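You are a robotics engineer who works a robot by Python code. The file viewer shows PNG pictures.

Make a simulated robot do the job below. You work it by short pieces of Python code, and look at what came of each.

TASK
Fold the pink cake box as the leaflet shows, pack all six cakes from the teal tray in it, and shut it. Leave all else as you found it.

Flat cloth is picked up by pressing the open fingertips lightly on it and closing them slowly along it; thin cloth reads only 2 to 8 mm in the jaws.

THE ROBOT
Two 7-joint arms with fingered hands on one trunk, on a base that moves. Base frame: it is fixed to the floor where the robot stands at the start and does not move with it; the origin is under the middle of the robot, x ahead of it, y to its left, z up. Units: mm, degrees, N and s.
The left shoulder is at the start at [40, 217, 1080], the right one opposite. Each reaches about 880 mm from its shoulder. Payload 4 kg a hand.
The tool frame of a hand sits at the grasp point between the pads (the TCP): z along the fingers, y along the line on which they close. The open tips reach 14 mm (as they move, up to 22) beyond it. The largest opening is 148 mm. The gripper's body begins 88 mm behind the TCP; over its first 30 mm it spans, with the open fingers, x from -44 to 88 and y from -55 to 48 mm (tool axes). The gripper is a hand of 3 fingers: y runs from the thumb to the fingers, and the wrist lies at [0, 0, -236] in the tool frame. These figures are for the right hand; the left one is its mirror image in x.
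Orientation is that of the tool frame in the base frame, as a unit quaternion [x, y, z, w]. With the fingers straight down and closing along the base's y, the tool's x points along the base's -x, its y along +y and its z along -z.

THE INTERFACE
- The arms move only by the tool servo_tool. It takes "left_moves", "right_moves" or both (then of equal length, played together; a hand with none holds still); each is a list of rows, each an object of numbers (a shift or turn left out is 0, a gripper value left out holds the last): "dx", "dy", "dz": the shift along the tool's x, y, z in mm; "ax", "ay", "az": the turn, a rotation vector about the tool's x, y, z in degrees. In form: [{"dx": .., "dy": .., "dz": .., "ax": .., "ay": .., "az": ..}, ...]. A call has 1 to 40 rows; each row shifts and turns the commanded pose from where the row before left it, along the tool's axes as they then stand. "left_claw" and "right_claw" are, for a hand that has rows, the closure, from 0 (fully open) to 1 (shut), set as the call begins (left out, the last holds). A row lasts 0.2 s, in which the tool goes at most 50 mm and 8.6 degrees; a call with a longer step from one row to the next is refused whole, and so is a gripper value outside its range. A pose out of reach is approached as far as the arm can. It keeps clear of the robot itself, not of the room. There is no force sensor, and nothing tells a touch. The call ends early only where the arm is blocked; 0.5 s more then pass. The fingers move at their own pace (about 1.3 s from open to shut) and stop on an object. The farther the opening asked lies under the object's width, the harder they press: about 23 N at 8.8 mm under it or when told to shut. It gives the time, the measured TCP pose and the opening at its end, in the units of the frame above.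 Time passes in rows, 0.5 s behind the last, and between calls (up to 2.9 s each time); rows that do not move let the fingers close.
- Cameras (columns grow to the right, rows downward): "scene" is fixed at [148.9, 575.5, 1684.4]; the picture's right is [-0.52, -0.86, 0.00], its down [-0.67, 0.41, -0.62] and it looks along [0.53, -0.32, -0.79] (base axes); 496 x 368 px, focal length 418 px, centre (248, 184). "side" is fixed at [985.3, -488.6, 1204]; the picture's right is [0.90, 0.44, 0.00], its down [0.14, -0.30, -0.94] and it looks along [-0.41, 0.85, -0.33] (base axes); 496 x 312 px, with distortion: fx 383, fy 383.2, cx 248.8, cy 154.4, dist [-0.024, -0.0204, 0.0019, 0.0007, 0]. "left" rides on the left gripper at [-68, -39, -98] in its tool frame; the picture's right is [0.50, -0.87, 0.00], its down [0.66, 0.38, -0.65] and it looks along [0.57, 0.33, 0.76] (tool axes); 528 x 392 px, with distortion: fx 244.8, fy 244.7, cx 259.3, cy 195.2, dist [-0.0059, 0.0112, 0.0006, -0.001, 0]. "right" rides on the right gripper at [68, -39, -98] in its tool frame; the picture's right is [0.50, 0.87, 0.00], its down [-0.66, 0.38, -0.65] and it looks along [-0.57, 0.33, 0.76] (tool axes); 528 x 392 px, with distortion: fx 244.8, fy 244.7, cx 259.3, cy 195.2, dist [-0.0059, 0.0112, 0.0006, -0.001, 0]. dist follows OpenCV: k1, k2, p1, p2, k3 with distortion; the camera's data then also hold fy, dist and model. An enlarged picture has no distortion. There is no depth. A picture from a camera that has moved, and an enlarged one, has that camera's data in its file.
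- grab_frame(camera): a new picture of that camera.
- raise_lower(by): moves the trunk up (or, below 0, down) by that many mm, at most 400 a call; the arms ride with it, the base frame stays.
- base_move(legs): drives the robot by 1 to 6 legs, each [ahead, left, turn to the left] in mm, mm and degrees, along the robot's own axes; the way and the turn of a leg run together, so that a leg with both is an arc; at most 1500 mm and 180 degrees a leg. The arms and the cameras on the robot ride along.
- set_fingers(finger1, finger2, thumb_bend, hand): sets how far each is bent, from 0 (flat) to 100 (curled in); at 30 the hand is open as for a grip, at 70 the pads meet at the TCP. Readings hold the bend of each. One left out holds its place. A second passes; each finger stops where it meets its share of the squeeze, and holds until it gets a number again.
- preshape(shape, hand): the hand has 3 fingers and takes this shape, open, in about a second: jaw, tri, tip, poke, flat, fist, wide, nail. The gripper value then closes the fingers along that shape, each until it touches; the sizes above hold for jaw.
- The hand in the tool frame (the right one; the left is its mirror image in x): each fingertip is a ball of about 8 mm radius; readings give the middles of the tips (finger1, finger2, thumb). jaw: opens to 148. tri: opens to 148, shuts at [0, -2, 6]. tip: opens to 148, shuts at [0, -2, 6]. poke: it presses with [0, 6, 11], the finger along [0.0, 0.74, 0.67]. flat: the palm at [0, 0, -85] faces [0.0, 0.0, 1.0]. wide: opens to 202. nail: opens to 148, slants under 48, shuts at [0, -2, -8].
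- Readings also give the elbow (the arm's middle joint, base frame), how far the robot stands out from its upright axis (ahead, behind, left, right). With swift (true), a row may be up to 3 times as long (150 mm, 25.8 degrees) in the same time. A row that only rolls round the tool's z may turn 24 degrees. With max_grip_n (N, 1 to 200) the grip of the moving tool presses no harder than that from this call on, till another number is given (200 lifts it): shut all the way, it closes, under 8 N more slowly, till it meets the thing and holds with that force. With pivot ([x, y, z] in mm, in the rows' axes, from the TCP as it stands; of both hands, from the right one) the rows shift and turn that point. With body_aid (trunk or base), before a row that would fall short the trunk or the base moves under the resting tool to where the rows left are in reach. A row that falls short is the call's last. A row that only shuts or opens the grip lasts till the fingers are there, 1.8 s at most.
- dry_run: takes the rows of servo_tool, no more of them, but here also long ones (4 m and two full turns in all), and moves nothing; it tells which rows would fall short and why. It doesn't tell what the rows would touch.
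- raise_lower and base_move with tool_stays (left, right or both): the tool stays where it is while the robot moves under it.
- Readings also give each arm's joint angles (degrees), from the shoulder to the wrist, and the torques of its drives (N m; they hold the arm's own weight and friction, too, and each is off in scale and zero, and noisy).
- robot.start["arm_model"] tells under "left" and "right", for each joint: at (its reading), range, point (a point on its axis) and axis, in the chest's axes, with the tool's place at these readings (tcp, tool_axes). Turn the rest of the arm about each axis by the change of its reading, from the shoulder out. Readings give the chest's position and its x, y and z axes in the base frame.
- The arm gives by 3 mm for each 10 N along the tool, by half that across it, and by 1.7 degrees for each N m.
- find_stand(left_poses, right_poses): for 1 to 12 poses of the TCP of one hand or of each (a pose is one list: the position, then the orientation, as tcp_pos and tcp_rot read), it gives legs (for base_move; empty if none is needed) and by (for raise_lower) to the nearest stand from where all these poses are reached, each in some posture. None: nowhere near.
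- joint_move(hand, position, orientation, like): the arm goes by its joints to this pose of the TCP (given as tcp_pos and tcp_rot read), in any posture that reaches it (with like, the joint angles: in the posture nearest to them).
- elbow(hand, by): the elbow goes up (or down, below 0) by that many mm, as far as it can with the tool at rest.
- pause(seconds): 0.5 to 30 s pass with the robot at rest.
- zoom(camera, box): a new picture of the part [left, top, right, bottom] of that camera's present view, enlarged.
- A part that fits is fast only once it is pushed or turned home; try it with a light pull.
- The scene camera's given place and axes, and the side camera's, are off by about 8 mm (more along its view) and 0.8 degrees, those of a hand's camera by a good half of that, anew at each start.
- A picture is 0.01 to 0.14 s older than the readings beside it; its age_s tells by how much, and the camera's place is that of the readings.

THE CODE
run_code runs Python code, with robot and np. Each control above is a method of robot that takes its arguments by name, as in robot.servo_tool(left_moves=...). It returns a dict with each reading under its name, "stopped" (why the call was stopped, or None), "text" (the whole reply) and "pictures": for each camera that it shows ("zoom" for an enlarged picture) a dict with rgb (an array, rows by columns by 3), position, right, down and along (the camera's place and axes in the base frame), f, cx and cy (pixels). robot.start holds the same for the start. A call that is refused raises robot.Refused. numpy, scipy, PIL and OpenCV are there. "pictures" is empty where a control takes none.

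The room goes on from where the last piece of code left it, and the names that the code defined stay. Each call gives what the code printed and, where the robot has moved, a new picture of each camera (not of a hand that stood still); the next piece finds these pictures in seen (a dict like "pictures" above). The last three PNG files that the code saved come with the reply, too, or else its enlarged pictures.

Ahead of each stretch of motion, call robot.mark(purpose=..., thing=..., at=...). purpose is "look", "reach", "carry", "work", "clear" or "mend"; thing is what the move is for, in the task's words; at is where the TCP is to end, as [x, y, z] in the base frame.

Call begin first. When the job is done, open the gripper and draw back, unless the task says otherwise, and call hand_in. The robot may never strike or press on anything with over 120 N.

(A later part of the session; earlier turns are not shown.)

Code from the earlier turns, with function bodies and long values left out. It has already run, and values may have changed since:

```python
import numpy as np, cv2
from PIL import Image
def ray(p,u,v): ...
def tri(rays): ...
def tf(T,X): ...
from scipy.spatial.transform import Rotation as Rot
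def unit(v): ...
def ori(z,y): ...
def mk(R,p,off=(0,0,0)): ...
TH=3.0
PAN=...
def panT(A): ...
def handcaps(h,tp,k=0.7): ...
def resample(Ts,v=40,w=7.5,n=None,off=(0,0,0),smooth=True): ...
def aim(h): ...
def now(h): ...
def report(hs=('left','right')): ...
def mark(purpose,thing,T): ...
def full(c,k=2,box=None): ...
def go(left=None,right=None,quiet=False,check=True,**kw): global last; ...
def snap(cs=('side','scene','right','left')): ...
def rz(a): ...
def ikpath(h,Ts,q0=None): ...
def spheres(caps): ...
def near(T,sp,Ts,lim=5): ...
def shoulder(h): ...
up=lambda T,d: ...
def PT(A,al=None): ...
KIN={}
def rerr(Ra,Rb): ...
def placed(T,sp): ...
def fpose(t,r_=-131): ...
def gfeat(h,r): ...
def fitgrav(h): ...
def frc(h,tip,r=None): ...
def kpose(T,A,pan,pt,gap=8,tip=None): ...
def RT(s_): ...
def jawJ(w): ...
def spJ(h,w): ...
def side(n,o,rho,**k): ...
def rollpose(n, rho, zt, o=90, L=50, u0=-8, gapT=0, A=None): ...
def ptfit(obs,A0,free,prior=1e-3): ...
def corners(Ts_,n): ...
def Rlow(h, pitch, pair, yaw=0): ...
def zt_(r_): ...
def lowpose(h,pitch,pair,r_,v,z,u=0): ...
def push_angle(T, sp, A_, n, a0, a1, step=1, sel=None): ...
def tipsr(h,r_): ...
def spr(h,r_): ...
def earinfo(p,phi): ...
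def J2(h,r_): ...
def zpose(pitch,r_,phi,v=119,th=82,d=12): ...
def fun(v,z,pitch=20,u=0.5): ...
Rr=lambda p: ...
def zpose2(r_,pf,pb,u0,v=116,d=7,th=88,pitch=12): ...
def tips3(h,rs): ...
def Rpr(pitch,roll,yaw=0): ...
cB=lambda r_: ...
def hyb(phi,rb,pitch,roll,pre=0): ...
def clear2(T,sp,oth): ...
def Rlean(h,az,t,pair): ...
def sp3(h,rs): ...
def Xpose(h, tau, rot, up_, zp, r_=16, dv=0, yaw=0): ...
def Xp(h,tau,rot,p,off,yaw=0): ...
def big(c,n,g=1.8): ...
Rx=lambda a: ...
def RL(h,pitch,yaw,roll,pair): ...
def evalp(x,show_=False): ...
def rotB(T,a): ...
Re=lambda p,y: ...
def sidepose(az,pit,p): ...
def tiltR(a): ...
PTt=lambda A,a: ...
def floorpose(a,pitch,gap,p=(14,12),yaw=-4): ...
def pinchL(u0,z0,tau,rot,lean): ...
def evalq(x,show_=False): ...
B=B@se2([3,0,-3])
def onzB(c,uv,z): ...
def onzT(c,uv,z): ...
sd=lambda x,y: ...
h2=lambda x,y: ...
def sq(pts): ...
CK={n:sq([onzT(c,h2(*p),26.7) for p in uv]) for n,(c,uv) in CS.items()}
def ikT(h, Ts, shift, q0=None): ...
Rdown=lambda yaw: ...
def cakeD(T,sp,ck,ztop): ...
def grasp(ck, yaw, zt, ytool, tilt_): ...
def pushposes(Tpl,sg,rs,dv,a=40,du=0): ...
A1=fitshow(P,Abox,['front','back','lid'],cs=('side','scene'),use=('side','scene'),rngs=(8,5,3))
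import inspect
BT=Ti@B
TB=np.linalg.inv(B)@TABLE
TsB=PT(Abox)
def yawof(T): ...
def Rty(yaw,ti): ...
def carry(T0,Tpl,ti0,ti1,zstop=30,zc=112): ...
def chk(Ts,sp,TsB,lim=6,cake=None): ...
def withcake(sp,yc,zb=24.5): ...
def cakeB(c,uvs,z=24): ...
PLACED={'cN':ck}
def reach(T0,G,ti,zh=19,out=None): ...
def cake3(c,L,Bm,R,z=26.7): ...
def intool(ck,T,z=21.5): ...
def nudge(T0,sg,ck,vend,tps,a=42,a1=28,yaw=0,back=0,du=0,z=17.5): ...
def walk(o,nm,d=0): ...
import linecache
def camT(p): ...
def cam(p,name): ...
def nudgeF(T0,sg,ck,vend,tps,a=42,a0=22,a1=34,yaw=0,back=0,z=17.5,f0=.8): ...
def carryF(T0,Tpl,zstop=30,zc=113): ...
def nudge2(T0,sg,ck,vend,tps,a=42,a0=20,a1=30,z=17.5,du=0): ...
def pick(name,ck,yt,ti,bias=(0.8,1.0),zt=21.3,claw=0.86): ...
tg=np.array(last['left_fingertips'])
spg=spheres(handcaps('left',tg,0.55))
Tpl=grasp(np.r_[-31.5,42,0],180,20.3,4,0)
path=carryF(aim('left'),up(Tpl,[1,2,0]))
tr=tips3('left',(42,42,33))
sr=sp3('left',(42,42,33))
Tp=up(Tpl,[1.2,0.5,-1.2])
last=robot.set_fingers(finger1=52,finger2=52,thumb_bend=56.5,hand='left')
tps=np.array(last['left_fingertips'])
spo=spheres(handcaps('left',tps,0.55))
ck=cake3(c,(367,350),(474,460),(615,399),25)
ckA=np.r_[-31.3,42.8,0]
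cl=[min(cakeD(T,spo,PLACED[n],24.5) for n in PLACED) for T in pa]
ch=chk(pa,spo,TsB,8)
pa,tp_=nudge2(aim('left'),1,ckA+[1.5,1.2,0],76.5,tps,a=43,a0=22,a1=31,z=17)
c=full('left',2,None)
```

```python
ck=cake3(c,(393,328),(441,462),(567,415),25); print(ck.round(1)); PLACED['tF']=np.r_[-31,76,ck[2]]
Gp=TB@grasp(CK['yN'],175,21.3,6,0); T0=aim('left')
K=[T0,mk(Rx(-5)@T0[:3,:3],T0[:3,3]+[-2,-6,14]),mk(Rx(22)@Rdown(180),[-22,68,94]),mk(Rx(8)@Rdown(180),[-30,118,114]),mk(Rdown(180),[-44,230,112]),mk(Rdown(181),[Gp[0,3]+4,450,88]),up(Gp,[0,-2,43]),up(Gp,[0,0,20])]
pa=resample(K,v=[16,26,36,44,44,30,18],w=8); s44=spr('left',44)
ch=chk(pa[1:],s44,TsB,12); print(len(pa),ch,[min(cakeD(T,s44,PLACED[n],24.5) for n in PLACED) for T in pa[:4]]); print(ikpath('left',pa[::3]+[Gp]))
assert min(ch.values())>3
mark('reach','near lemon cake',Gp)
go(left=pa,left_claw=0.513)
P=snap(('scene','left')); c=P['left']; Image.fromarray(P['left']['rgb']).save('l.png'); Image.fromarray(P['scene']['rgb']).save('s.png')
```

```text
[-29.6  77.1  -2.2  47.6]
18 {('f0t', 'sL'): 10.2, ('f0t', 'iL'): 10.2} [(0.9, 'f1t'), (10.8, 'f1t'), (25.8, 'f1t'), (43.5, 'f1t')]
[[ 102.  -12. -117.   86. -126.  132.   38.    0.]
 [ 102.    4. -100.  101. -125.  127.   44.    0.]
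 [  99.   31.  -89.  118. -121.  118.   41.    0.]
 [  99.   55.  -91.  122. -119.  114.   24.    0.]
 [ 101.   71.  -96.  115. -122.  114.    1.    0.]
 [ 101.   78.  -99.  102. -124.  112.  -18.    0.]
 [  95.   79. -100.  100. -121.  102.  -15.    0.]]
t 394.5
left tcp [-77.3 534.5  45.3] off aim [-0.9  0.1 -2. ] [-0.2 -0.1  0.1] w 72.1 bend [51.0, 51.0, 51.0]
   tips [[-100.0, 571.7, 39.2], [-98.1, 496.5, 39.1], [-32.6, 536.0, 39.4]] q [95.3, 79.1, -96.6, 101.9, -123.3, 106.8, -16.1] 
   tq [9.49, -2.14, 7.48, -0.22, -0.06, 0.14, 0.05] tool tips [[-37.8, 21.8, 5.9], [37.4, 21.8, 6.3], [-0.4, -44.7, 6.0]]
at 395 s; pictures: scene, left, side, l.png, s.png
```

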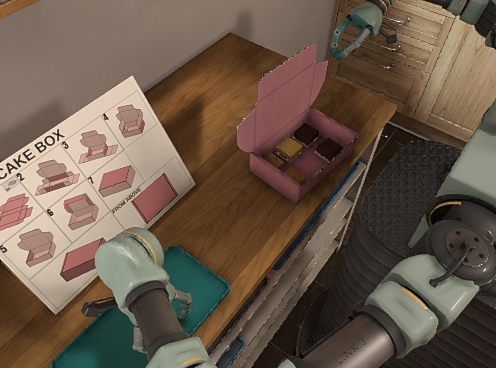

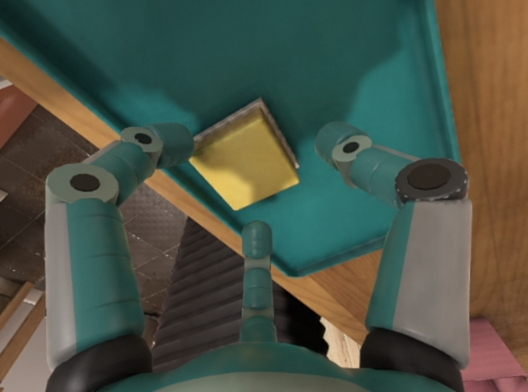

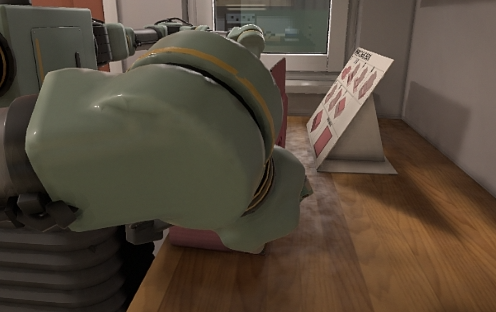

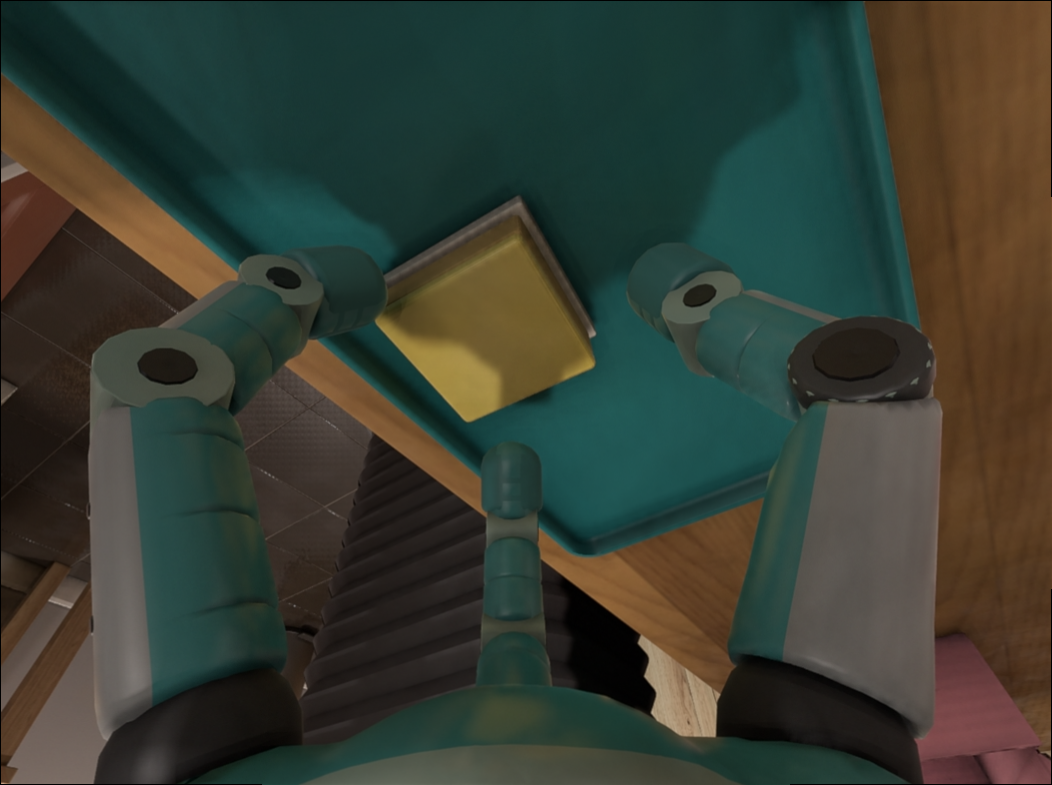

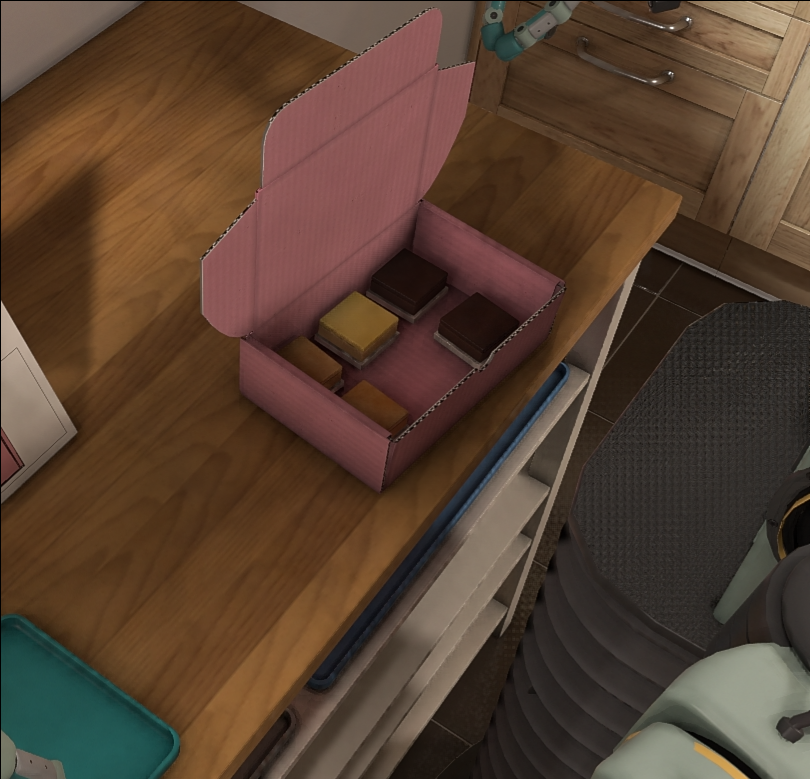

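```python
ck=cake3(c,(374,321),(468,424),(597,365)); it=intool(ck,up(now('left'),[0,0,-18.5])); print(ck.round(1),it,yawof(Gp))
cs=P['scene']; print('tF',onzB(cs,(365,379),25).round(1),onzB(cs,(410,413),25).round(1))
assert np.abs(it[:2]-[0,6]).max()<6
c=pick('near lemon cake',ck,6,0,bias=(0.3,0.5),zt=21,claw=0.84)
```

```text
[-83.5 535.    1.2  48.9] [-0.7  6.2  5.3] -178.65968730940523
tF [-2.7 50.8 25. ] [-52.5  53.6  25. ]
t 396.8
left tcp [-80.1 533.6  25. ] off aim [-2.9 -1.2 -2. ] [-0.2 -0.1  0.2] w 45.5 bend [56.0, 56.0, 60.0]
   tips [[-95.7, 564.6, 18.8], [-94.7, 502.0, 19.0], [-54.3, 533.8, 19.8]] q [92.5, 79.4, -96.8, 102.2, -122.7, 103.1, -14.2] 
   tq [9.66, -0.42, 6.95, -0.21, -0.05, 0.21, -0.09] tool tips [[-31.4, 14.8, 6.1], [31.2, 15.4, 6.1], [0.4, -25.8, 5.3]]
at 397 s; pictures: scene, left, side, l.png
```

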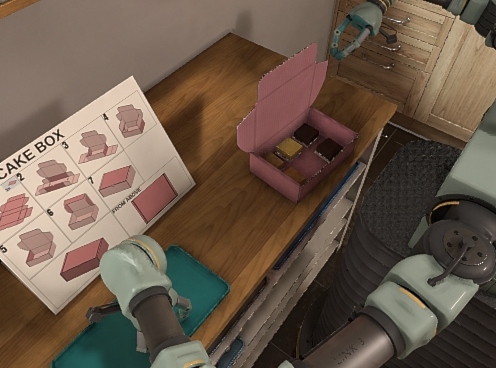

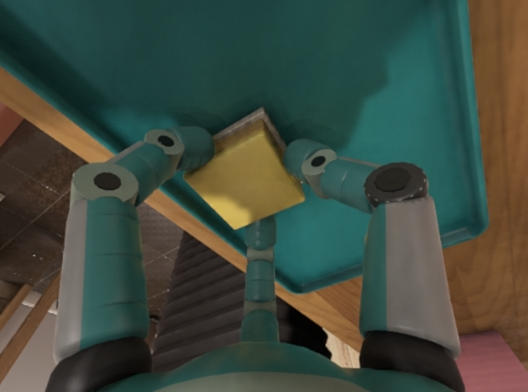

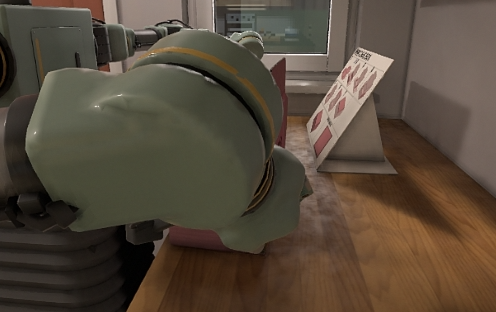

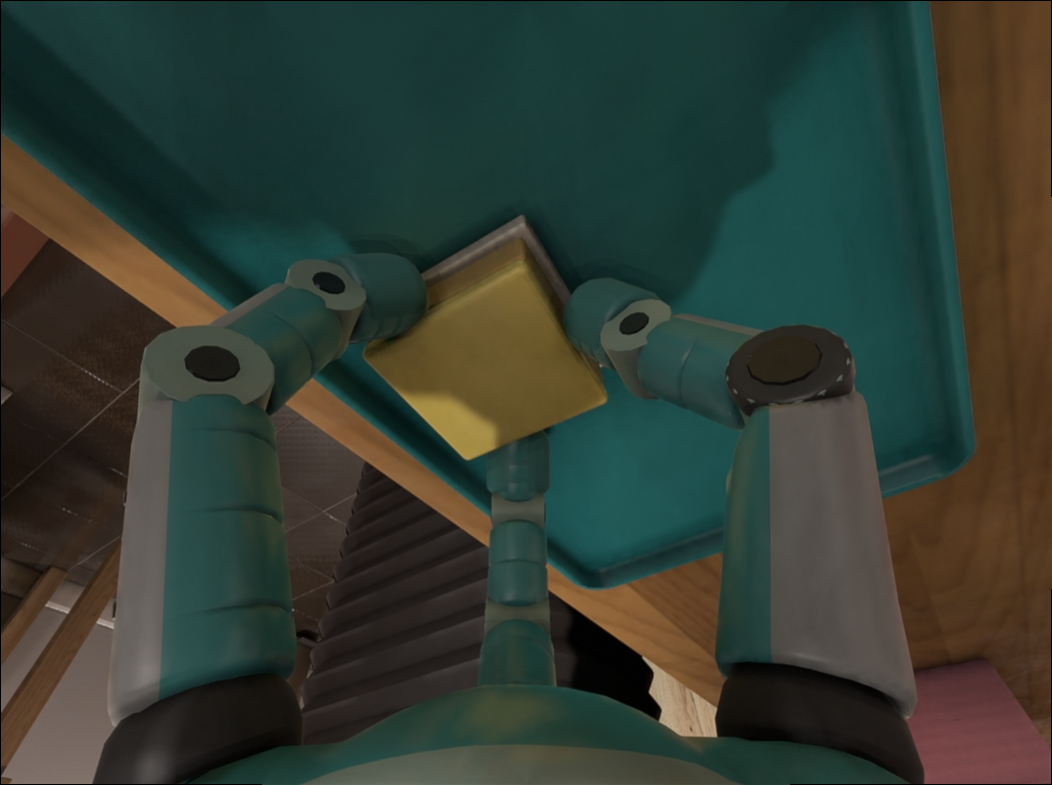

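```python
PLACED['tF']=np.r_[-28.5,77,-2]; PLACED['cF']=np.r_[-31,-68,-2]
tg=np.array(last['left_fingertips']); spg=spheres(handcaps('left',tg,0.55))
Tpl=grasp(np.r_[-32.5,4.5,0],180,17.8,6,0)
def carryF(T0,Tpl,zstop=30,zc=111):
    y0=yawof(T0)%360; y1=yawof(Tpl)%360; p0=T0[:3,3]; p1=Tpl[:3,3]; Y=lambda f:Rdown(y0+(y1-y0)*f)
    K=[T0,up(T0,[0,0,12]),mk(Y(.04),p0+[2,-14,46]),mk(Y(.35),[p0[0]*.7+.3*p1[0],p0[1]-.35*(p0[1]-170),zc-12]),mk(Y(.9),[p1[0]-10,190,zc+2]),
       mk(Y(1),[p1[0]+1,max(p1[1]+22,54),zc]),mk(Tpl[:3,:3],[p1[0]+2,p1[1]+3,86]),up(Tpl,[0,0,zstop])]
    return resample(K,v=[12,25,38,44,40,28,18],w=8)
path=carryF(aim('left'),up(Tpl,[1.5,1.5,0]),32)
ch=chk(path,withcake(spg,6),TsB,10); print(len(path),ch,near(Tpl,spg,TsB,8),[cakeD(Tpl,spg,PLACED[n],25) for n in PLACED])
assert min(ch.values())>2
mark('carry','near lemon cake',Tpl)
go(left=path)
c=full('left',2,None); Image.fromarray(np.clip(c['rgb']*1.4,0,255).astype(np.uint8)).save('l.png'); print(Tpl[:3,3])
```

```text
19 {('cake', 'table'): 5.5} {} [(46.3, 'f2m'), (36.4, 'f2m'), (-0.3, 'f2m'), (0.4, 'f1m'), (1.4, 'f0m')]
t 400.9
left tcp [-26.    3.6  58. ] off aim [-1.  -2.4  2.2] [0.2 0.1 0. ] w 44.9 bend [56.0, 56.0, 60.0]
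   tips [[-40.8, 35.0, 52.1], [-41.4, -27.6, 51.9], [-0.5, 3.6, 53.0]] q [89.7, 8.0, -87.2, 105.5, -127.1, 113.5, 54.0] 
   tq [15.68, 0.57, 6.54, 0.4, -0.15, 0.0, 0.01] tool tips [[-31.4, 14.8, 6.1], [31.2, 15.4, 6.1], [0.0, -25.5, 5.0]]
[-26.5   4.5  23.8]
at 401 s; pictures: scene, left, side, l.png
```

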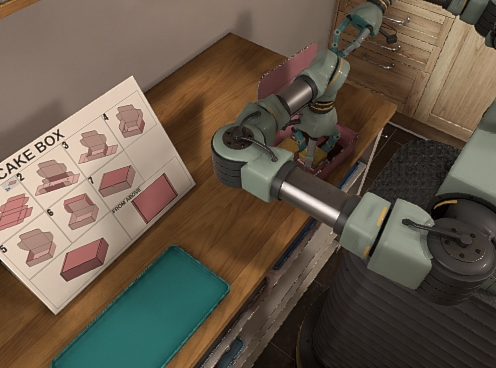

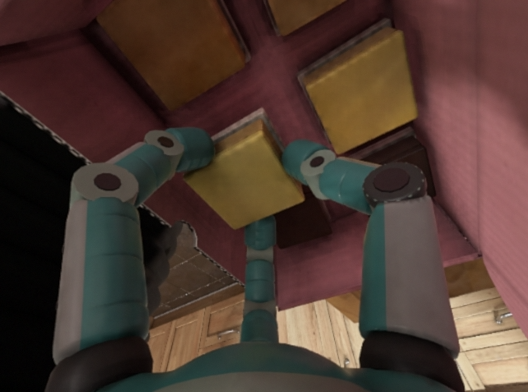

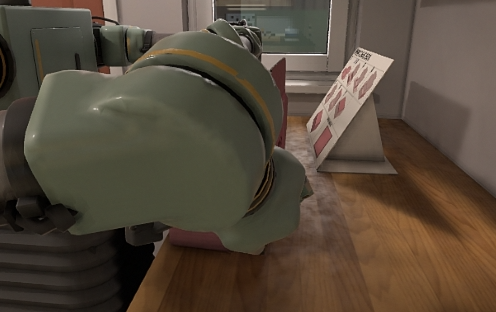

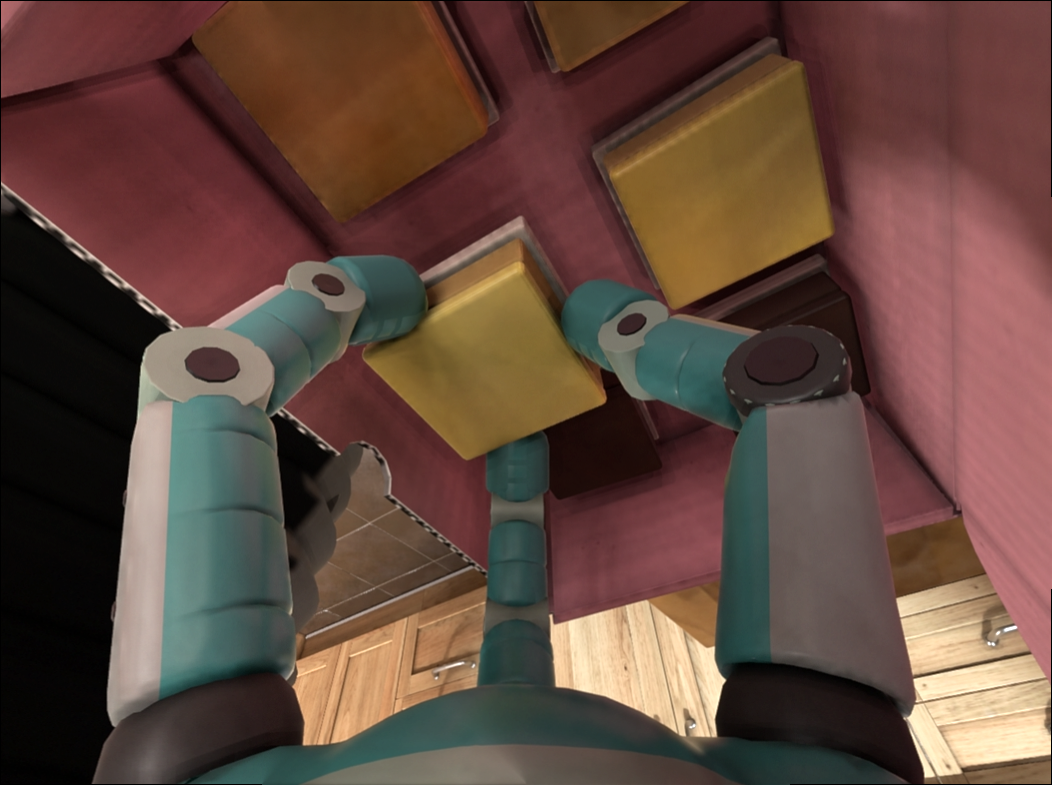

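```python
print([onzB(c,uv,25).round(1) for uv in [(339,225),(481,134),(612,180),(671,311),(627,398),(664,466)]])
Tp=up(Tpl,[-1.0,1.0,-0.6])
go(left=resample([aim('left'),up(Tp,[0,0,10]),Tp],v=[14,7]))
last=robot.set_fingers(finger1=53.3,finger2=53.3,thumb_bend=57.5,hand='left'); report(['left'])
c=full('left',2,None); Image.fromarray(np.clip(c['rgb']*1.4,0,255).astype(np.uint8)).save('l.png')
tps=np.array(last['left_fingertips']); spo=spheres(handcaps('left',tps,0.55))
```

```text
[array([-52.1,  51.8,  25. ]), array([-4.9, 50.8, 25. ]), array([18.8, 23.6, 25. ]), array([ 18.9, -23.8,  25. ]), array([ -7.6, -51.8,  25. ]), array([ -9. , -96.4,  25. ])]
t 402.1
left tcp [-28.5   3.5  23.9] off aim [-1.  -2.   0.7] [0.2 0.1 0. ] w 45.7 bend [56.0, 56.0, 60.0]
   tips [[-43.3, 34.9, 18.0], [-44.3, -27.1, 17.7], [-3.0, 3.6, 18.9]] q [86.2, 8.0, -89.5, 106.0, -129.8, 111.1, 55.7] 
   tq [14.44, -0.91, 5.8, 0.62, -0.07, -0.05, 0.0] tool tips [[-31.4, 14.8, 6.1], [30.6, 15.8, 6.2], [0.0, -25.5, 5.0]]
left tcp [-28.1   3.7  23.4] off aim [-0.6 -1.8  0.2] [0.2 0.1 0. ] w 46.4 bend [53.0, 53.0, 57.0]
   tips [[-47.0, 37.1, 17.6], [-47.5, -30.2, 18.3], [3.9, 4.0, 17.7]] q [86.1, 8.0, -89.6, 106.0, -129.9, 111.0, 55.8] 
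   tq [15.62, 0.33, 7.06, 0.38, -0.18, 0.1, 0.01] tool tips [[-33.4, 18.9, 6.0], [33.9, 19.4, 5.1], [-0.2, -32.0, 5.6]]
at 404 s; pictures: scene, left, side, l.png
```

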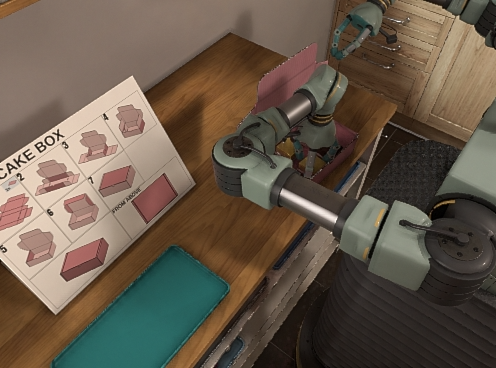

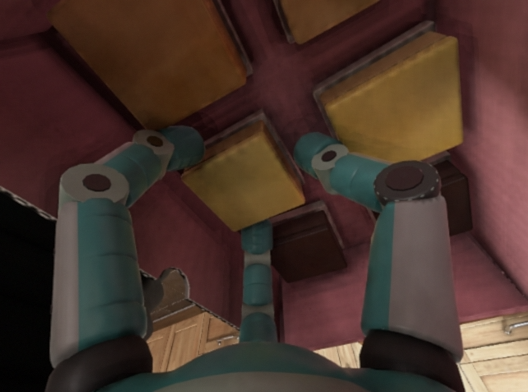

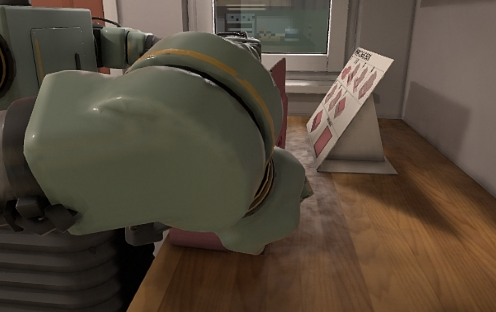

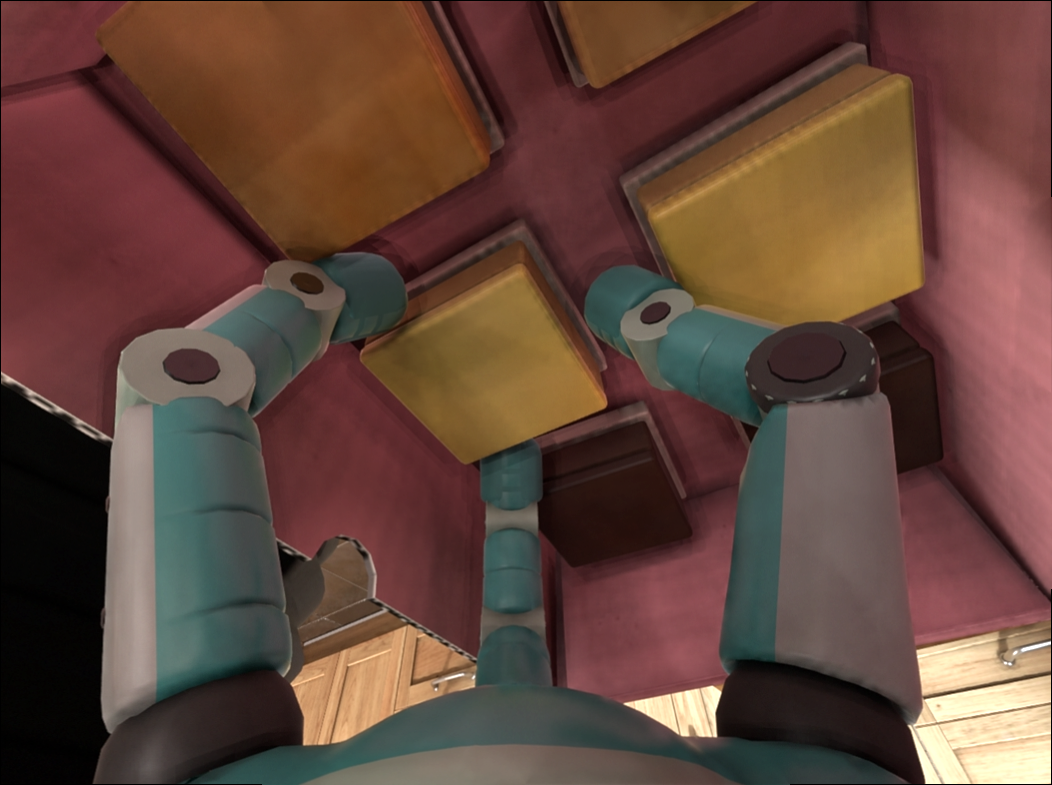

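```python
PLACED['yN']=np.r_[-34.5,3.8,0]
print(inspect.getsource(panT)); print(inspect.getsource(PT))
for n in ('back','lid','dL','dR','tuck','front','iL','sL','oL'): print(n,PAN[n])
print(TH); report(); print(shoulder('left'),shoulder('right'))
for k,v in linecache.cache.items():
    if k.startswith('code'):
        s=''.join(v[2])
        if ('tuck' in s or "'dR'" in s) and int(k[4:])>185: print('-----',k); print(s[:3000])
```

```text
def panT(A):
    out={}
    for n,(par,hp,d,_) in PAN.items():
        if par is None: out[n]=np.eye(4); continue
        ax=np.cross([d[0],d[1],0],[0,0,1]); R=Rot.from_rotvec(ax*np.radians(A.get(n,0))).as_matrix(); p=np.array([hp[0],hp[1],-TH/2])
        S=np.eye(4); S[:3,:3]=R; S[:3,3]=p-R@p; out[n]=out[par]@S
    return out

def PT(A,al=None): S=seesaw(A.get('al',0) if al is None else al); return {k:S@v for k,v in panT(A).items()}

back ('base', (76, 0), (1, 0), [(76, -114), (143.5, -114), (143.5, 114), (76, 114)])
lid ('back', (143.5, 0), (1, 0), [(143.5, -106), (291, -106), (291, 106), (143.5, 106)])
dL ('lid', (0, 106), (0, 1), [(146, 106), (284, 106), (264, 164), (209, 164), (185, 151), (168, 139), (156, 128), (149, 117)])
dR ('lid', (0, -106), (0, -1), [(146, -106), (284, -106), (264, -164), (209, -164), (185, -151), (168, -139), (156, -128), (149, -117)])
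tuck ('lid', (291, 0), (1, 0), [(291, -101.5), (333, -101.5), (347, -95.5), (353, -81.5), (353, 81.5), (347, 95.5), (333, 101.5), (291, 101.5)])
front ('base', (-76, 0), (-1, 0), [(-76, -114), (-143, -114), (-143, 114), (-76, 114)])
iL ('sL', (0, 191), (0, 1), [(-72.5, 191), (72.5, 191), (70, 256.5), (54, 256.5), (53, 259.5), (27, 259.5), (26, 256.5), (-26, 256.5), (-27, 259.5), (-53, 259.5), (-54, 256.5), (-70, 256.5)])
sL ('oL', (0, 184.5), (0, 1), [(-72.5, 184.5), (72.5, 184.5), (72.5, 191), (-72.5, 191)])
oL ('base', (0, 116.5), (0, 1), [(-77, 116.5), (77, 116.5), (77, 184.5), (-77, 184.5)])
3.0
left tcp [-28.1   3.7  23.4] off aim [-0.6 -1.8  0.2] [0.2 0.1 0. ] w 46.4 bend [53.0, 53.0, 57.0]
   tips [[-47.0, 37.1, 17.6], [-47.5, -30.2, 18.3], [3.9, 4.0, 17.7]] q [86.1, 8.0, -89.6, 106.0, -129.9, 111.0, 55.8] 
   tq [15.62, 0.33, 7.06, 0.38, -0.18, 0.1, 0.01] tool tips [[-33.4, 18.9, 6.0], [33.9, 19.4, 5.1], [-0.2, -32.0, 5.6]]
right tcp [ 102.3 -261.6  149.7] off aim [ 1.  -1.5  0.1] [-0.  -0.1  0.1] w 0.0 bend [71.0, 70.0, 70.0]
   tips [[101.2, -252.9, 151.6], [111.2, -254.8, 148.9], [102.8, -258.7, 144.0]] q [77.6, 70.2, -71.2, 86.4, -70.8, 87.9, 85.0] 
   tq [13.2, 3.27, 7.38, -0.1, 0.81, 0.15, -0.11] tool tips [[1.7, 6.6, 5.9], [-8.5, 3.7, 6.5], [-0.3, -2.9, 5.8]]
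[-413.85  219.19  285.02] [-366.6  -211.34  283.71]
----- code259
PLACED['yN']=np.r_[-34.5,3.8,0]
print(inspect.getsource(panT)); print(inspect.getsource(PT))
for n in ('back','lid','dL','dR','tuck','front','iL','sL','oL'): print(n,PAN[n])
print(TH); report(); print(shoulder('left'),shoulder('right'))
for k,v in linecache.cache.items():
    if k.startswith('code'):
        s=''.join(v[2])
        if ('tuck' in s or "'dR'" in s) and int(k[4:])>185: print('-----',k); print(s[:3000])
at 404 s; pictures: none, as the robot has not moved
```

```python
Ps=full('scene',2,None); Pd=full('side',3,[260,20,440,200])
Image.fromarray(Ps['rgb']).save('s.png'); Image.fromarray(Pd['rgb']).save('d.png')
```

```text
at 404 s; pictures: s.png, d.png
```

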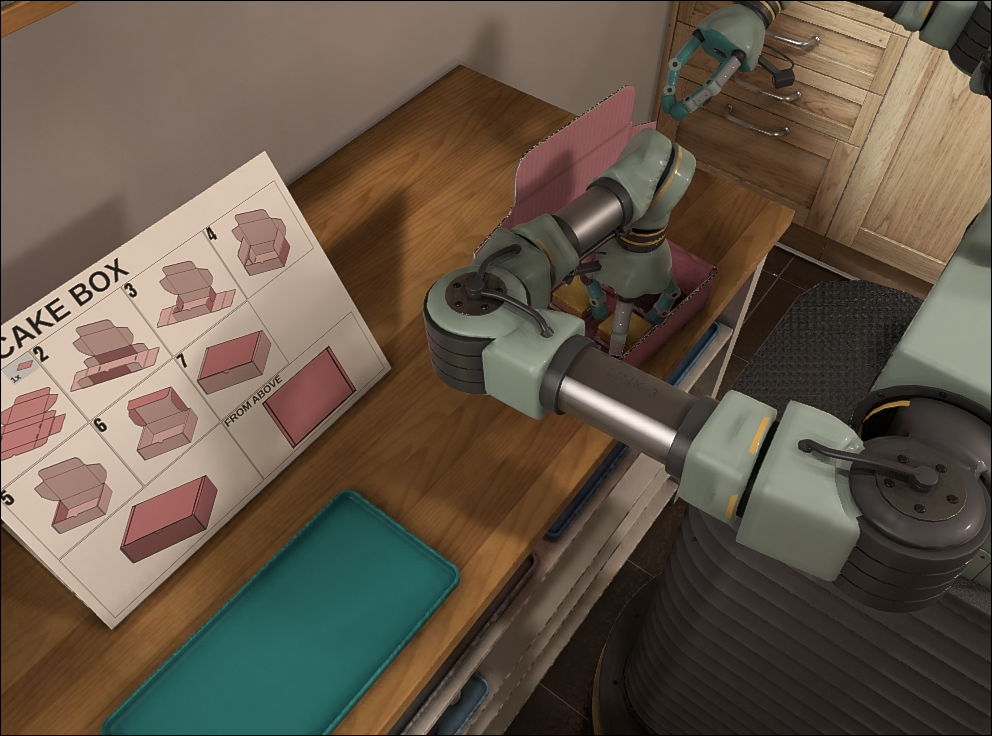

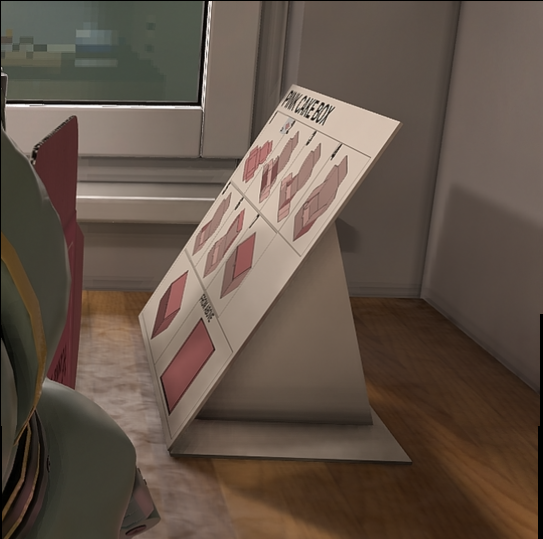

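```python
Bi=np.linalg.inv(B)
LF=[tf(Bi,tri([ray(Ps,*a),ray(Pd,*b)])[0]) for a,b in (((265,151),(402,122)),((391,368),(169,452)))]+[onzB(Ps,(112,629),0)]; print(np.round(LF))
LFW=tf(B,np.array(LF))
def leafD(T,sp):
    tr_,br,bl=tf(np.linalg.inv(B),LFW); e1=unit(bl-br); h=tr_-br; h-=e1*(h@e1); H=np.linalg.norm(h); e2=h/H; n=np.cross(e1,e2)
    Q=tf(T,sp[0])-br; a=Q@e1; b=Q@e2; d=np.sqrt((a-np.clip(a,0,np.linalg.norm(bl-br)))**2+(b-np.clip(b,0,H))**2+(Q@n)**2)-sp[1]
    return round(float(d.min())),str(sp[2][d.argmin()])
def AA(**k): A=dict(A1); A.update(lid=0,back=90); A.update(k); return A
def pinchT(phi,lam=35,v0=55,d=45,lag=0,th=0):
    Tt=PT(AA(tuck=phi,lid=th))['tuck']; l=np.radians(lam)
    R=Rot.from_euler('y',lag,degrees=True).as_matrix()@Tt[:3,:3]@ori([-np.cos(l),-np.sin(l),0],[0,0,1])
    return mk(R,tf(Tt,[291+d,v0,-1.5]),[0,-3,6])
spP=spr('left',12.7)
for lam in (20,35,45):
    Ts_=[pinchT(p,lam,lag=p/110*8) for p in range(0,111,10)]
    q=ikpath('left',resample([aim('left'),up(aim('left'),[0,0,200]),Ts_[0]]))[-1][:7]; Q=ikpath('left',Ts_,q)
    print(lam,Q[::3].tolist(),Q[-1]); print('  ',[near(T,spP,PT(AA(tuck=p)),8) for T,p in ((Ts_[0],0),(Ts_[-1],110))], tf(Ts_[0],[0,0,-236]).round(),tf(Ts_[-1],[0,0,-236]).round())
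print(KIN['left'][6])
```

```text
[[291. 258. 259.]
 [144. 243.   1.]
 [100. 656.   0.]]
20 [[103.0, 18.0, -73.0, 80.0, -110.0, 117.0, 23.0, 0.0], [99.0, 27.0, -67.0, 115.0, -129.0, 105.0, 45.0, 0.0], [102.0, 31.0, -84.0, 141.0, -162.0, 98.0, 68.0, 0.0], [130.0, 22.0, -115.0, 142.0, -162.0, 79.0, 95.0, 87.2]] [ 150.   -21.  -133.   140.  -162.    96.   137.   126.1]
   [{('f0m', 'tuck'): 5.0, ('f0t', 'tuck'): -0.2, ('f1m', 'tuck'): 5.5, ('f1t', 'tuck'): -0.2, ('f2t', 'tuck'): 0.2}, {('f0m', 'tuck'): 4.1, ('f0t', 'tuck'): 0.3, ('f1m', 'tuck'): 3.3, ('f1t', 'tuck'): -0.8, ('f2t', 'tuck'): 0.1}] [ 73. 138. 486.] [-188.  138.  148.]
35 [[93.0, 24.0, -61.0, 85.0, -106.0, 109.0, 26.0, 0.0], [87.0, 32.0, -56.0, 116.0, -123.0, 95.0, 40.0, 0.0], [77.0, 37.0, -59.0, 139.0, -154.0, 87.0, 48.0, 0.0], [27.0, 16.0, -19.0, 142.0, -162.0, 79.0, -11.0, 28.7]] [   9.   -6.   -9.  140. -159.   67.  -47.    0.]
   [{('f0m', 'tuck'): 5.0, ('f0t', 'tuck'): -0.2, ('f1m', 'tuck'): 6.8, ('f1t', 'tuck'): -0.2, ('f2t', 'tuck'): 0.2}, {('f0m', 'tuck'): 5.1, ('f0t', 'tuck'): 0.6, ('f1m', 'tuck'): 4.7, ('f1t', 'tuck'): -1.1, ('f2t', 'tuck'): 0.1}] [ 73. 194. 457.] [-160.  194.  154.]
45 [[86.0, 26.0, -54.0, 88.0, -103.0, 104.0, 27.0, 0.0], [78.0, 33.0, -49.0, 115.0, -117.0, 89.0, 35.0, 0.0], [66.0, 39.0, -49.0, 135.0, -141.0, 75.0, 38.0, 0.0], [37.0, 31.0, -35.0, 142.0, -162.0, 65.0, 13.0, 0.0]] [  25.   31.  -35.  136. -161.   36.    1.    0.]
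   [{('f0m', 'tuck'): 5.0, ('f0t', 'tuck'): -0.2, ('f1m', 'tuck'): 7.5, ('f1t', 'tuck'): -0.2, ('f2t', 'tuck'): 0.2}, {('f0m', 'tuck'): 5.7, ('f0t', 'tuck'): 0.8, ('f1m', 'tuck'): 5.6, ('f1t', 'tuck'): -1.3, ('f2t', 'tuck'): 0.1}] [ 73. 226. 430.] [-133.  226.  160.]
[[ -66.  170.]
 [ -23.  147.]
 [-147.  147.]
 [   2.  144.]
 [-164.  164.]
 [-164.  164.]
 [-172.  172.]]
at 404 s; pictures: none, as the robot has not moved
```

```python
for lam,v0,lag in ((55,75,0),(60,78,0),(65,80,0),(70,80,0),(60,78,12)):
    Ts_=[pinchT(p,lam,v0,lag=p/110*lag) for p in range(0,111,10)]
    q=ikpath('left',resample([aim('left'),up(aim('left'),[0,0,200]),Ts_[0]]))[-1][:7]; Q=ikpath('left',Ts_,q)
    print(lam,Q[::3].tolist(),Q[-1]); print('  ',[{k:v for k,v in near(T,spP,PT(AA(tuck=p)),15).items() if k[1]!='tuck'} for T,p in ((Ts_[0],0),(Ts_[-1],110))], tf(Ts_[0],[0,0,-236]).round(),tf(Ts_[-1],[0,0,-236]).round(),leafD(Ts_[0],spP))
```

```text
55 [[78.0, 30.0, -47.0, 90.0, -98.0, 99.0, 25.0, 0.0], [69.0, 36.0, -41.0, 114.0, -109.0, 82.0, 25.0, 0.0], [54.0, 41.0, -37.0, 130.0, -124.0, 64.0, 18.0, 0.0], [38.0, 43.0, -38.0, 133.0, -133.0, 36.0, 1.0, 0.0]] [  38.   47.  -51.  127. -130.    6.   -9.    0.]
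   [{}, {('f0m', 'lid'): 14.7}] [ 73. 273. 397.] [-96. 273. 148.] (144, 'cam')
60 [[74.0, 30.0, -43.0, 90.0, -96.0, 97.0, 24.0, 0.0], [65.0, 36.0, -37.0, 112.0, -105.0, 81.0, 20.0, 0.0], [51.0, 40.0, -33.0, 127.0, -115.0, 63.0, 8.0, 0.0], [36.0, 41.0, -32.0, 129.0, -114.0, 39.0, -18.0, 0.0]] [ 27.  36. -29. 123. -92.  31. -62.   0.]
   [{}, {('f0m', 'lid'): 12.7, ('f0t', 'lid'): 14.7, ('f0p', 'dL'): 12.2, ('f0m', 'dL'): 12.8}] [ 73. 288. 380.] [-79. 288. 154.] (138, 'cam')
65 [[70.0, 30.0, -40.0, 91.0, -94.0, 95.0, 23.0, 0.0], [61.0, 35.0, -34.0, 110.0, -101.0, 80.0, 14.0, 0.0], [48.0, 38.0, -29.0, 123.0, -107.0, 64.0, -2.0, 0.0], [34.0, 37.0, -26.0, 125.0, -103.0, 48.0, -34.0, 0.0]] [ 27.  32. -23. 120. -90.  45. -71.   0.]
   [{}, {('f0m', 'lid'): 10.6, ('f0t', 'lid'): 12.8, ('f0p', 'dL'): 7.6, ('f0m', 'dL'): 8.6, ('f0t', 'dL'): 13.1}] [ 73. 299. 361.] [-61. 299. 160.] (132, 'cam')
70 [[66.0, 29.0, -36.0, 91.0, -92.0, 93.0, 22.0, 0.0], [58.0, 34.0, -31.0, 108.0, -97.0, 80.0, 9.0, 0.0], [46.0, 35.0, -26.0, 118.0, -101.0, 67.0, -11.0, 0.0], [34.0, 34.0, -23.0, 120.0, -97.0, 56.0, -45.0, 0.0]] [ 29.  29. -20. 116. -89.  56. -78.   0.]
   [{}, {('f0m', 'lid'): 8.2, ('f0t', 'lid'): 11.0, ('f0p', 'dL'): 3.1, ('f0m', 'dL'): 4.1, ('f0t', 'dL'): 11.6}] [ 73. 307. 341.] [-43. 307. 167.] (126, 'cam')
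60 [[74.0, 30.0, -43.0, 90.0, -96.0, 97.0, 24.0, 0.0], [66.0, 36.0, -38.0, 110.0, -104.0, 83.0, 21.0, 0.0], [53.0, 39.0, -34.0, 125.0, -113.0, 67.0, 12.0, 0.0], [39.0, 41.0, -32.0, 130.0, -117.0, 47.0, -8.0, 0.0]] [  32.   40.  -33.  126. -106.   32.  -34.    0.]
   [{}, {}] [ 73. 288. 380.] [-86. 288. 178.] (138, 'cam')
at 404 s; pictures: none, as the robot has not moved
```

```python
def lidS(th):
    Ta=PT(AA(lid=th))['lid']@np.linalg.inv(PT(AA(lid=0))['lid']); return Ta
def dustP(s,psi,a,d,gap=8,th=0):
    return tf(PT(AA(lid=th,dL=psi,dR=psi))['dL' if s>0 else 'dR'],[143.5+a,s*(106+d),-3-gap])
def dustR(s,pitch,yaw,yang):
    # points inward (-s v), pitched down, yawed toward the front; tool y at angle yang from +u toward up
    p=np.radians(pitch); z=np.array([0,-s*np.cos(p),-np.sin(p)]); h=np.array([1.,0,0]); w=np.array([0,-s*np.sin(p),np.cos(p)])
    return rz(-s*yaw)@ori(z,h*np.cos(np.radians(yang))+w*np.sin(np.radians(yang)))
tR=tipsr('right',44); tL=tipsr('left',44); sR44=spr('right',44); sL44=spr('left',44)
def dustT(s,psi,a=70,d=42,pitch=27,yaw=0,beta=45,th=0,gap=8):
    if s<0: R=dustR(s,pitch,yaw,beta-30); tp=tR[2]
    else:
        R=dustR(s,pitch,yaw,beta+30+180); tp=tL[int(np.argmin((tL[:2]@R.T)[:,0]))]
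    return lidS(th)@mk(R,dustP(s,psi,a,d,gap),tp)
for s,h,sp,tt in ((-1,'right',sR44,tR),(1,'left',sL44,tL)):
    q=None if s<0 else np.array([32,40,-33,126,-106,32,-34.])
    for psi,yaw,th in ((0,14,0),(20,12,0),(40,9,0),(60,6,0),(80,3,0),(100,0,0),(100,0,23),(100,0,46)):
        T=dustT(s,psi,yaw=yaw,th=th); A=AA(lid=th,tuck=110 if (s<0 and th==0) else 58,**{'dL' if s>0 else 'dR':psi})
        Q=ikpath(h,[T,T],q)[-1]; q=Q[:7]
        print(h,psi,th,tf(T,tt).round(0).tolist(),{k:v for k,v in near(T,sp,PT(A),6).items()},Q.tolist(),round(np.linalg.norm(tf(T,[0,0,-236])-shoulder(h))),leafD(T,sp))
```

```text
right 0 0 [[132.0, -111.0, 184.0], [159.0, -139.0, 118.0], [86.0, -148.0, 136.0]] {('f2m', 'dR'): -7.6, ('f2t', 'dR'): -5.6} [82.0, 50.0, -80.0, 71.0, -63.0, 95.0, 144.0, 0.0] 560 (368, 'f0t')
right 20 0 [[118.0, -114.0, 184.0], [144.0, -142.0, 118.0], [71.0, -149.0, 136.0]] {('f2m', 'dR'): -1.8, ('f2t', 'dR'): -0.3} [80.0, 53.0, -79.0, 78.0, -61.0, 89.0, 149.0, 0.0] 540 (373, 'f0t')
right 40 0 [[106.0, -112.0, 184.0], [130.0, -142.0, 118.0], [56.0, -144.0, 136.0]] {('f2m', 'dR'): 3.5, ('f2t', 'dR'): -0.0} [79.0, 57.0, -78.0, 86.0, -60.0, 82.0, 156.0, 0.0] 516 (374, 'f0t')
right 60 0 [[95.0, -105.0, 184.0], [119.0, -136.0, 118.0], [44.0, -135.0, 136.0]] {('f2t', 'dR'): 0.0} [78.0, 60.0, -77.0, 92.0, -59.0, 75.0, 163.0, 0.0] 493 (371, 'f0t')
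right 80 0 [[89.0, -95.0, 184.0], [110.0, -128.0, 118.0], [36.0, -123.0, 136.0]] {('f0m', 'lid'): 4.7, ('f0t', 'lid'): 3.3, ('f0m', 'dR'): 4.7, ('f2t', 'dR'): 0.0} [77.0, 61.0, -77.0, 98.0, -59.0, 67.0, 170.0, 0.0] 472 (364, 'f0t')
right 100 0 [[87.0, -84.0, 184.0], [107.0, -117.0, 118.0], [33.0, -108.0, 136.0]] {('f0m', 'lid'): 2.2, ('f0t', 'lid'): 1.4, ('f0m', 'tuck'): 3.9, ('f0m', 'dR'): 3.2, ('f2t', 'dR'): 0.0} [91.0, 62.0, -96.0, 102.0, -48.0, 55.0, 170.0, 0.0] 456 (354, 'f0t')
right 100 23 [[40.0, -84.0, 179.0], [84.0, -117.0, 126.0], [9.0, -108.0, 114.0]] {('f0m', 'lid'): 2.2, ('f0t', 'lid'): 1.4, ('f0m', 'tuck'): 3.9, ('f0m', 'dR'): 3.2, ('f2t', 'dR'): 0.0} [88.0, 70.0, -96.0, 119.0, -55.0, 34.0, 166.0, 0.0] 386 (369, 'f0t')
right 100 46 [[-1.0, -84.0, 156.0], [60.0, -117.0, 124.0], [-4.0, -108.0, 84.0]] {('f0m', 'lid'): 2.2, ('f0t', 'lid'): 1.4, ('f0m', 'tuck'): 3.9, ('f0m', 'dR'): 3.2, ('f2t', 'dR'): 0.0, ('f2m', 'oR'): 3.7, ('f2t', 'oR'): 5.1, ('f2m', 'sR'): 3.7, ('f2t', 'sR'): 5.1} [79.0, 76.0, -96.0, 130.0, -61.0, 12.0, 155.0, 0.0] 335 (379, 'f0t')
left 0 0 [[159.0, 139.0, 118.0], [86.0, 148.0, 136.0], [132.0, 111.0, 184.0]] {('f1m', 'dL'): -7.6, ('f1t', 'dL'): -5.6} [75.0, 25.0, -57.0, 52.0, -93.0, 116.0, -103.0, 0.0] 605 (38, 'wrist')
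left 20 0 [[144.0, 142.0, 118.0], [71.0, 149.0, 136.0], [118.0, 114.0, 184.0]] {('f1m', 'dL'): -1.8, ('f1t', 'dL'): -0.3} [72.0, 28.0, -53.0, 62.0, -92.0, 112.0, -95.0, 0.0] 584 (50, 'cam')
left 40 0 [[130.0, 142.0, 118.0], [56.0, 144.0, 136.0], [106.0, 112.0, 184.0]] {('f1m', 'dL'): 3.5, ('f1t', 'dL'): -0.0} [68.0, 31.0, -49.0, 71.0, -92.0, 106.0, -86.0, 0.0] 560 (60, 'cam')
left 60 0 [[119.0, 136.0, 118.0], [44.0, 135.0, 136.0], [95.0, 105.0, 184.0]] {('f1t', 'dL'): -0.0} [64.0, 33.0, -46.0, 79.0, -92.0, 101.0, -77.0, 0.0] 537 (73, 'cam')
left 80 0 [[110.0, 128.0, 118.0], [36.0, 123.0, 136.0], [89.0, 95.0, 184.0]] {('f2m', 'lid'): 4.7, ('f2t', 'lid'): 3.3, ('f1t', 'dL'): -0.0, ('f2m', 'dL'): 4.7} [61.0, 34.0, -44.0, 85.0, -93.0, 96.0, -70.0, 0.0] 517 (84, 'cam')
left 100 0 [[107.0, 117.0, 118.0], [33.0, 108.0, 136.0], [87.0, 84.0, 184.0]] {('f2m', 'lid'): 2.2, ('f2t', 'lid'): 1.4, ('f2m', 'tuck'): 3.9, ('f1t', 'dL'): -0.0, ('f2m', 'dL'): 3.2} [59.0, 34.0, -42.0, 90.0, -95.0, 92.0, -63.0, 0.0] 500 (94, 'cam')
left 100 23 [[84.0, 117.0, 126.0], [9.0, 108.0, 114.0], [40.0, 84.0, 179.0]] {('f2m', 'lid'): 2.2, ('f2t', 'lid'): 1.4, ('f2m', 'tuck'): 3.9, ('f1t', 'dL'): -0.0, ('f2m', 'dL'): 3.2} [49.0, 39.0, -36.0, 109.0, -100.0, 78.0, -67.0, 0.0] 429 (131, 'f0p')
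left 100 46 [[60.0, 117.0, 124.0], [-4.0, 108.0, 84.0], [-1.0, 84.0, 156.0]] {('f2m', 'lid'): 2.2, ('f2t', 'lid'): 1.4, ('f2m', 'tuck'): 3.9, ('f1t', 'dL'): -0.0, ('f2m', 'dL'): 3.2, ('f1m', 'oL'): 3.7, ('f1t', 'oL'): 5.1, ('f1m', 'sL'): 3.7, ('f1t', 'sL'): 5.1} [35.0, 42.0, -31.0, 121.0, -104.0, 63.0, -79.0, 0.0] 377 (153, 'f0p')
at 404 s; pictures: none, as the robot has not moved
```

```python
def dustT(s,psi,a=73,d=42,pitch=27,yaw=0,beta=45,th=0,gap=8):
    tt=tR if s<0 else tL; R=dustR(s,pitch,yaw,beta+30+180); tp=tt[int(np.argmin((tt[:2]@R.T)[:,0]))]
    return lidS(th)@mk(R,dustP(s,psi,a,d,gap),tp)
def back(T,d): return T@mk(np.eye(3),[0,0,-d])
TsB=PT(AA())
R0=dustT(-1,-20,d=48,yaw=8); print(near(R0,sR44,TsB,12),tf(R0,tR).round())
aR=aim('right'); pR=resample([aR,up(back(R0,45),[4,0,0]),R0],v=[16,10],w=5)
print(len(pR),chk(pR,sR44,TsB,12)); QR=ikpath('right',pR); print(QR[-1]); q=QR[-1][:7]
for psi,yaw,th in ((0,8,0),(40,6,0),(80,2,0),(100,0,0),(100,0,23),(100,0,46)):
    T=dustT(-1,psi,yaw=yaw,th=th); q=ikpath('right',[T,T],q)[-1][:7]; print(psi,th,q,tf(T,[0,0,-236]).round())
Tpin=pinchT(0,60,76); Tpre=back(Tpin,38); aL=aim('left')
K=[aL,up(aL,[0,0,20]),mk(Rx(-5)@Rdown(180),[-24,14,95]),mk(Rx(-32)@Rdown(180),[-5,85,215]),up(back(Tpin,62),[-22,0,4]),back(Tpin,56),Tpre]
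pL=resample(K,v=[14,32,40,34,14,12],w=8); s40=spr('left',39)
print(len(pL),np.array([T[:3,3] for T in pL]).round().tolist()); print(chk(pL[1:],spo,TsB,12),[min(cakeD(T,spo,PLACED[n],25) for n in PLACED) for T in pL[:4]]); print(ikpath('left',pL)[::3])
print(tf(Tpre,tps).round(),[near(back(Tpin,x),spr('left',30),TsB,8) for x in (38,20,0)])
```

```text
{('f1m', 'dR'): 5.7, ('f1t', 'dR'): 7.7} [[ 175. -146.  121.]
 [ 101. -148.  139.]
 [ 151. -116.  187.]]
40 {('f1m', 'dR'): 5.7, ('f1t', 'dR'): 7.7}
[ 71.  49. -60.  72. -76.  96. -86.   0.]
0 0 [ 70.  51. -59.  77. -75.  94. -84.] [ 157. -350.  259.]
40 0 [ 66.  56. -57.  88. -73.  86. -76.] [ 121. -349.  259.]
80 0 [ 63.  59. -55.  99. -73.  75. -64.] [  86. -331.  259.]
100 0 [ 62.  59. -55. 102. -74.  71. -58.] [  75. -319.  259.]
100 23 [ 53.  67. -51. 119. -78.  50. -62.] [   0. -319.  243.]
100 46 [ 41.  73. -51. 131. -84.  27. -70.] [ -63. -319.  200.]
15 [[-27.0, 5.0, 23.0], [-27.0, 5.0, 35.0], [-27.0, 6.0, 55.0], [-25.0, 12.0, 87.0], [-22.0, 23.0, 120.0], [-17.0, 43.0, 154.0], [-12.0, 66.0, 187.0], [-5.0, 86.0, 216.0], [7.0, 103.0, 245.0], [24.0, 121.0, 273.0], [41.0, 132.0, 292.0], [56.0, 135.0, 296.0], [71.0, 132.0, 292.0], [73.0, 126.0, 287.0], [73.0, 114.0, 280.0]]
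{('f0m', 'front'): 11.7, ('f1m', 'front'): 11.2} [(-2.2, 'f2m'), (0.8, 'f1t'), (17.7, 'f0t'), (46.5, 'f0t')]
[[  86.    9.  -90.  106. -130.  110.   55.    0.]
 [  90.   12.  -83.  108. -124.  112.   53.    0.]
 [  88.   29.  -65.  111. -111.  108.   43.    0.]
 [  83.   38.  -50.   99.  -96.  103.   29.    0.]
 [  79.   35.  -45.   86.  -91.  101.   19.    0.]]
[[ 54. 126. 249.]
 [ 54.  93. 307.]
 [105. 109. 278.]] [{}, {}, {}]
at 404 s; pictures: none, as the robot has not moved
```

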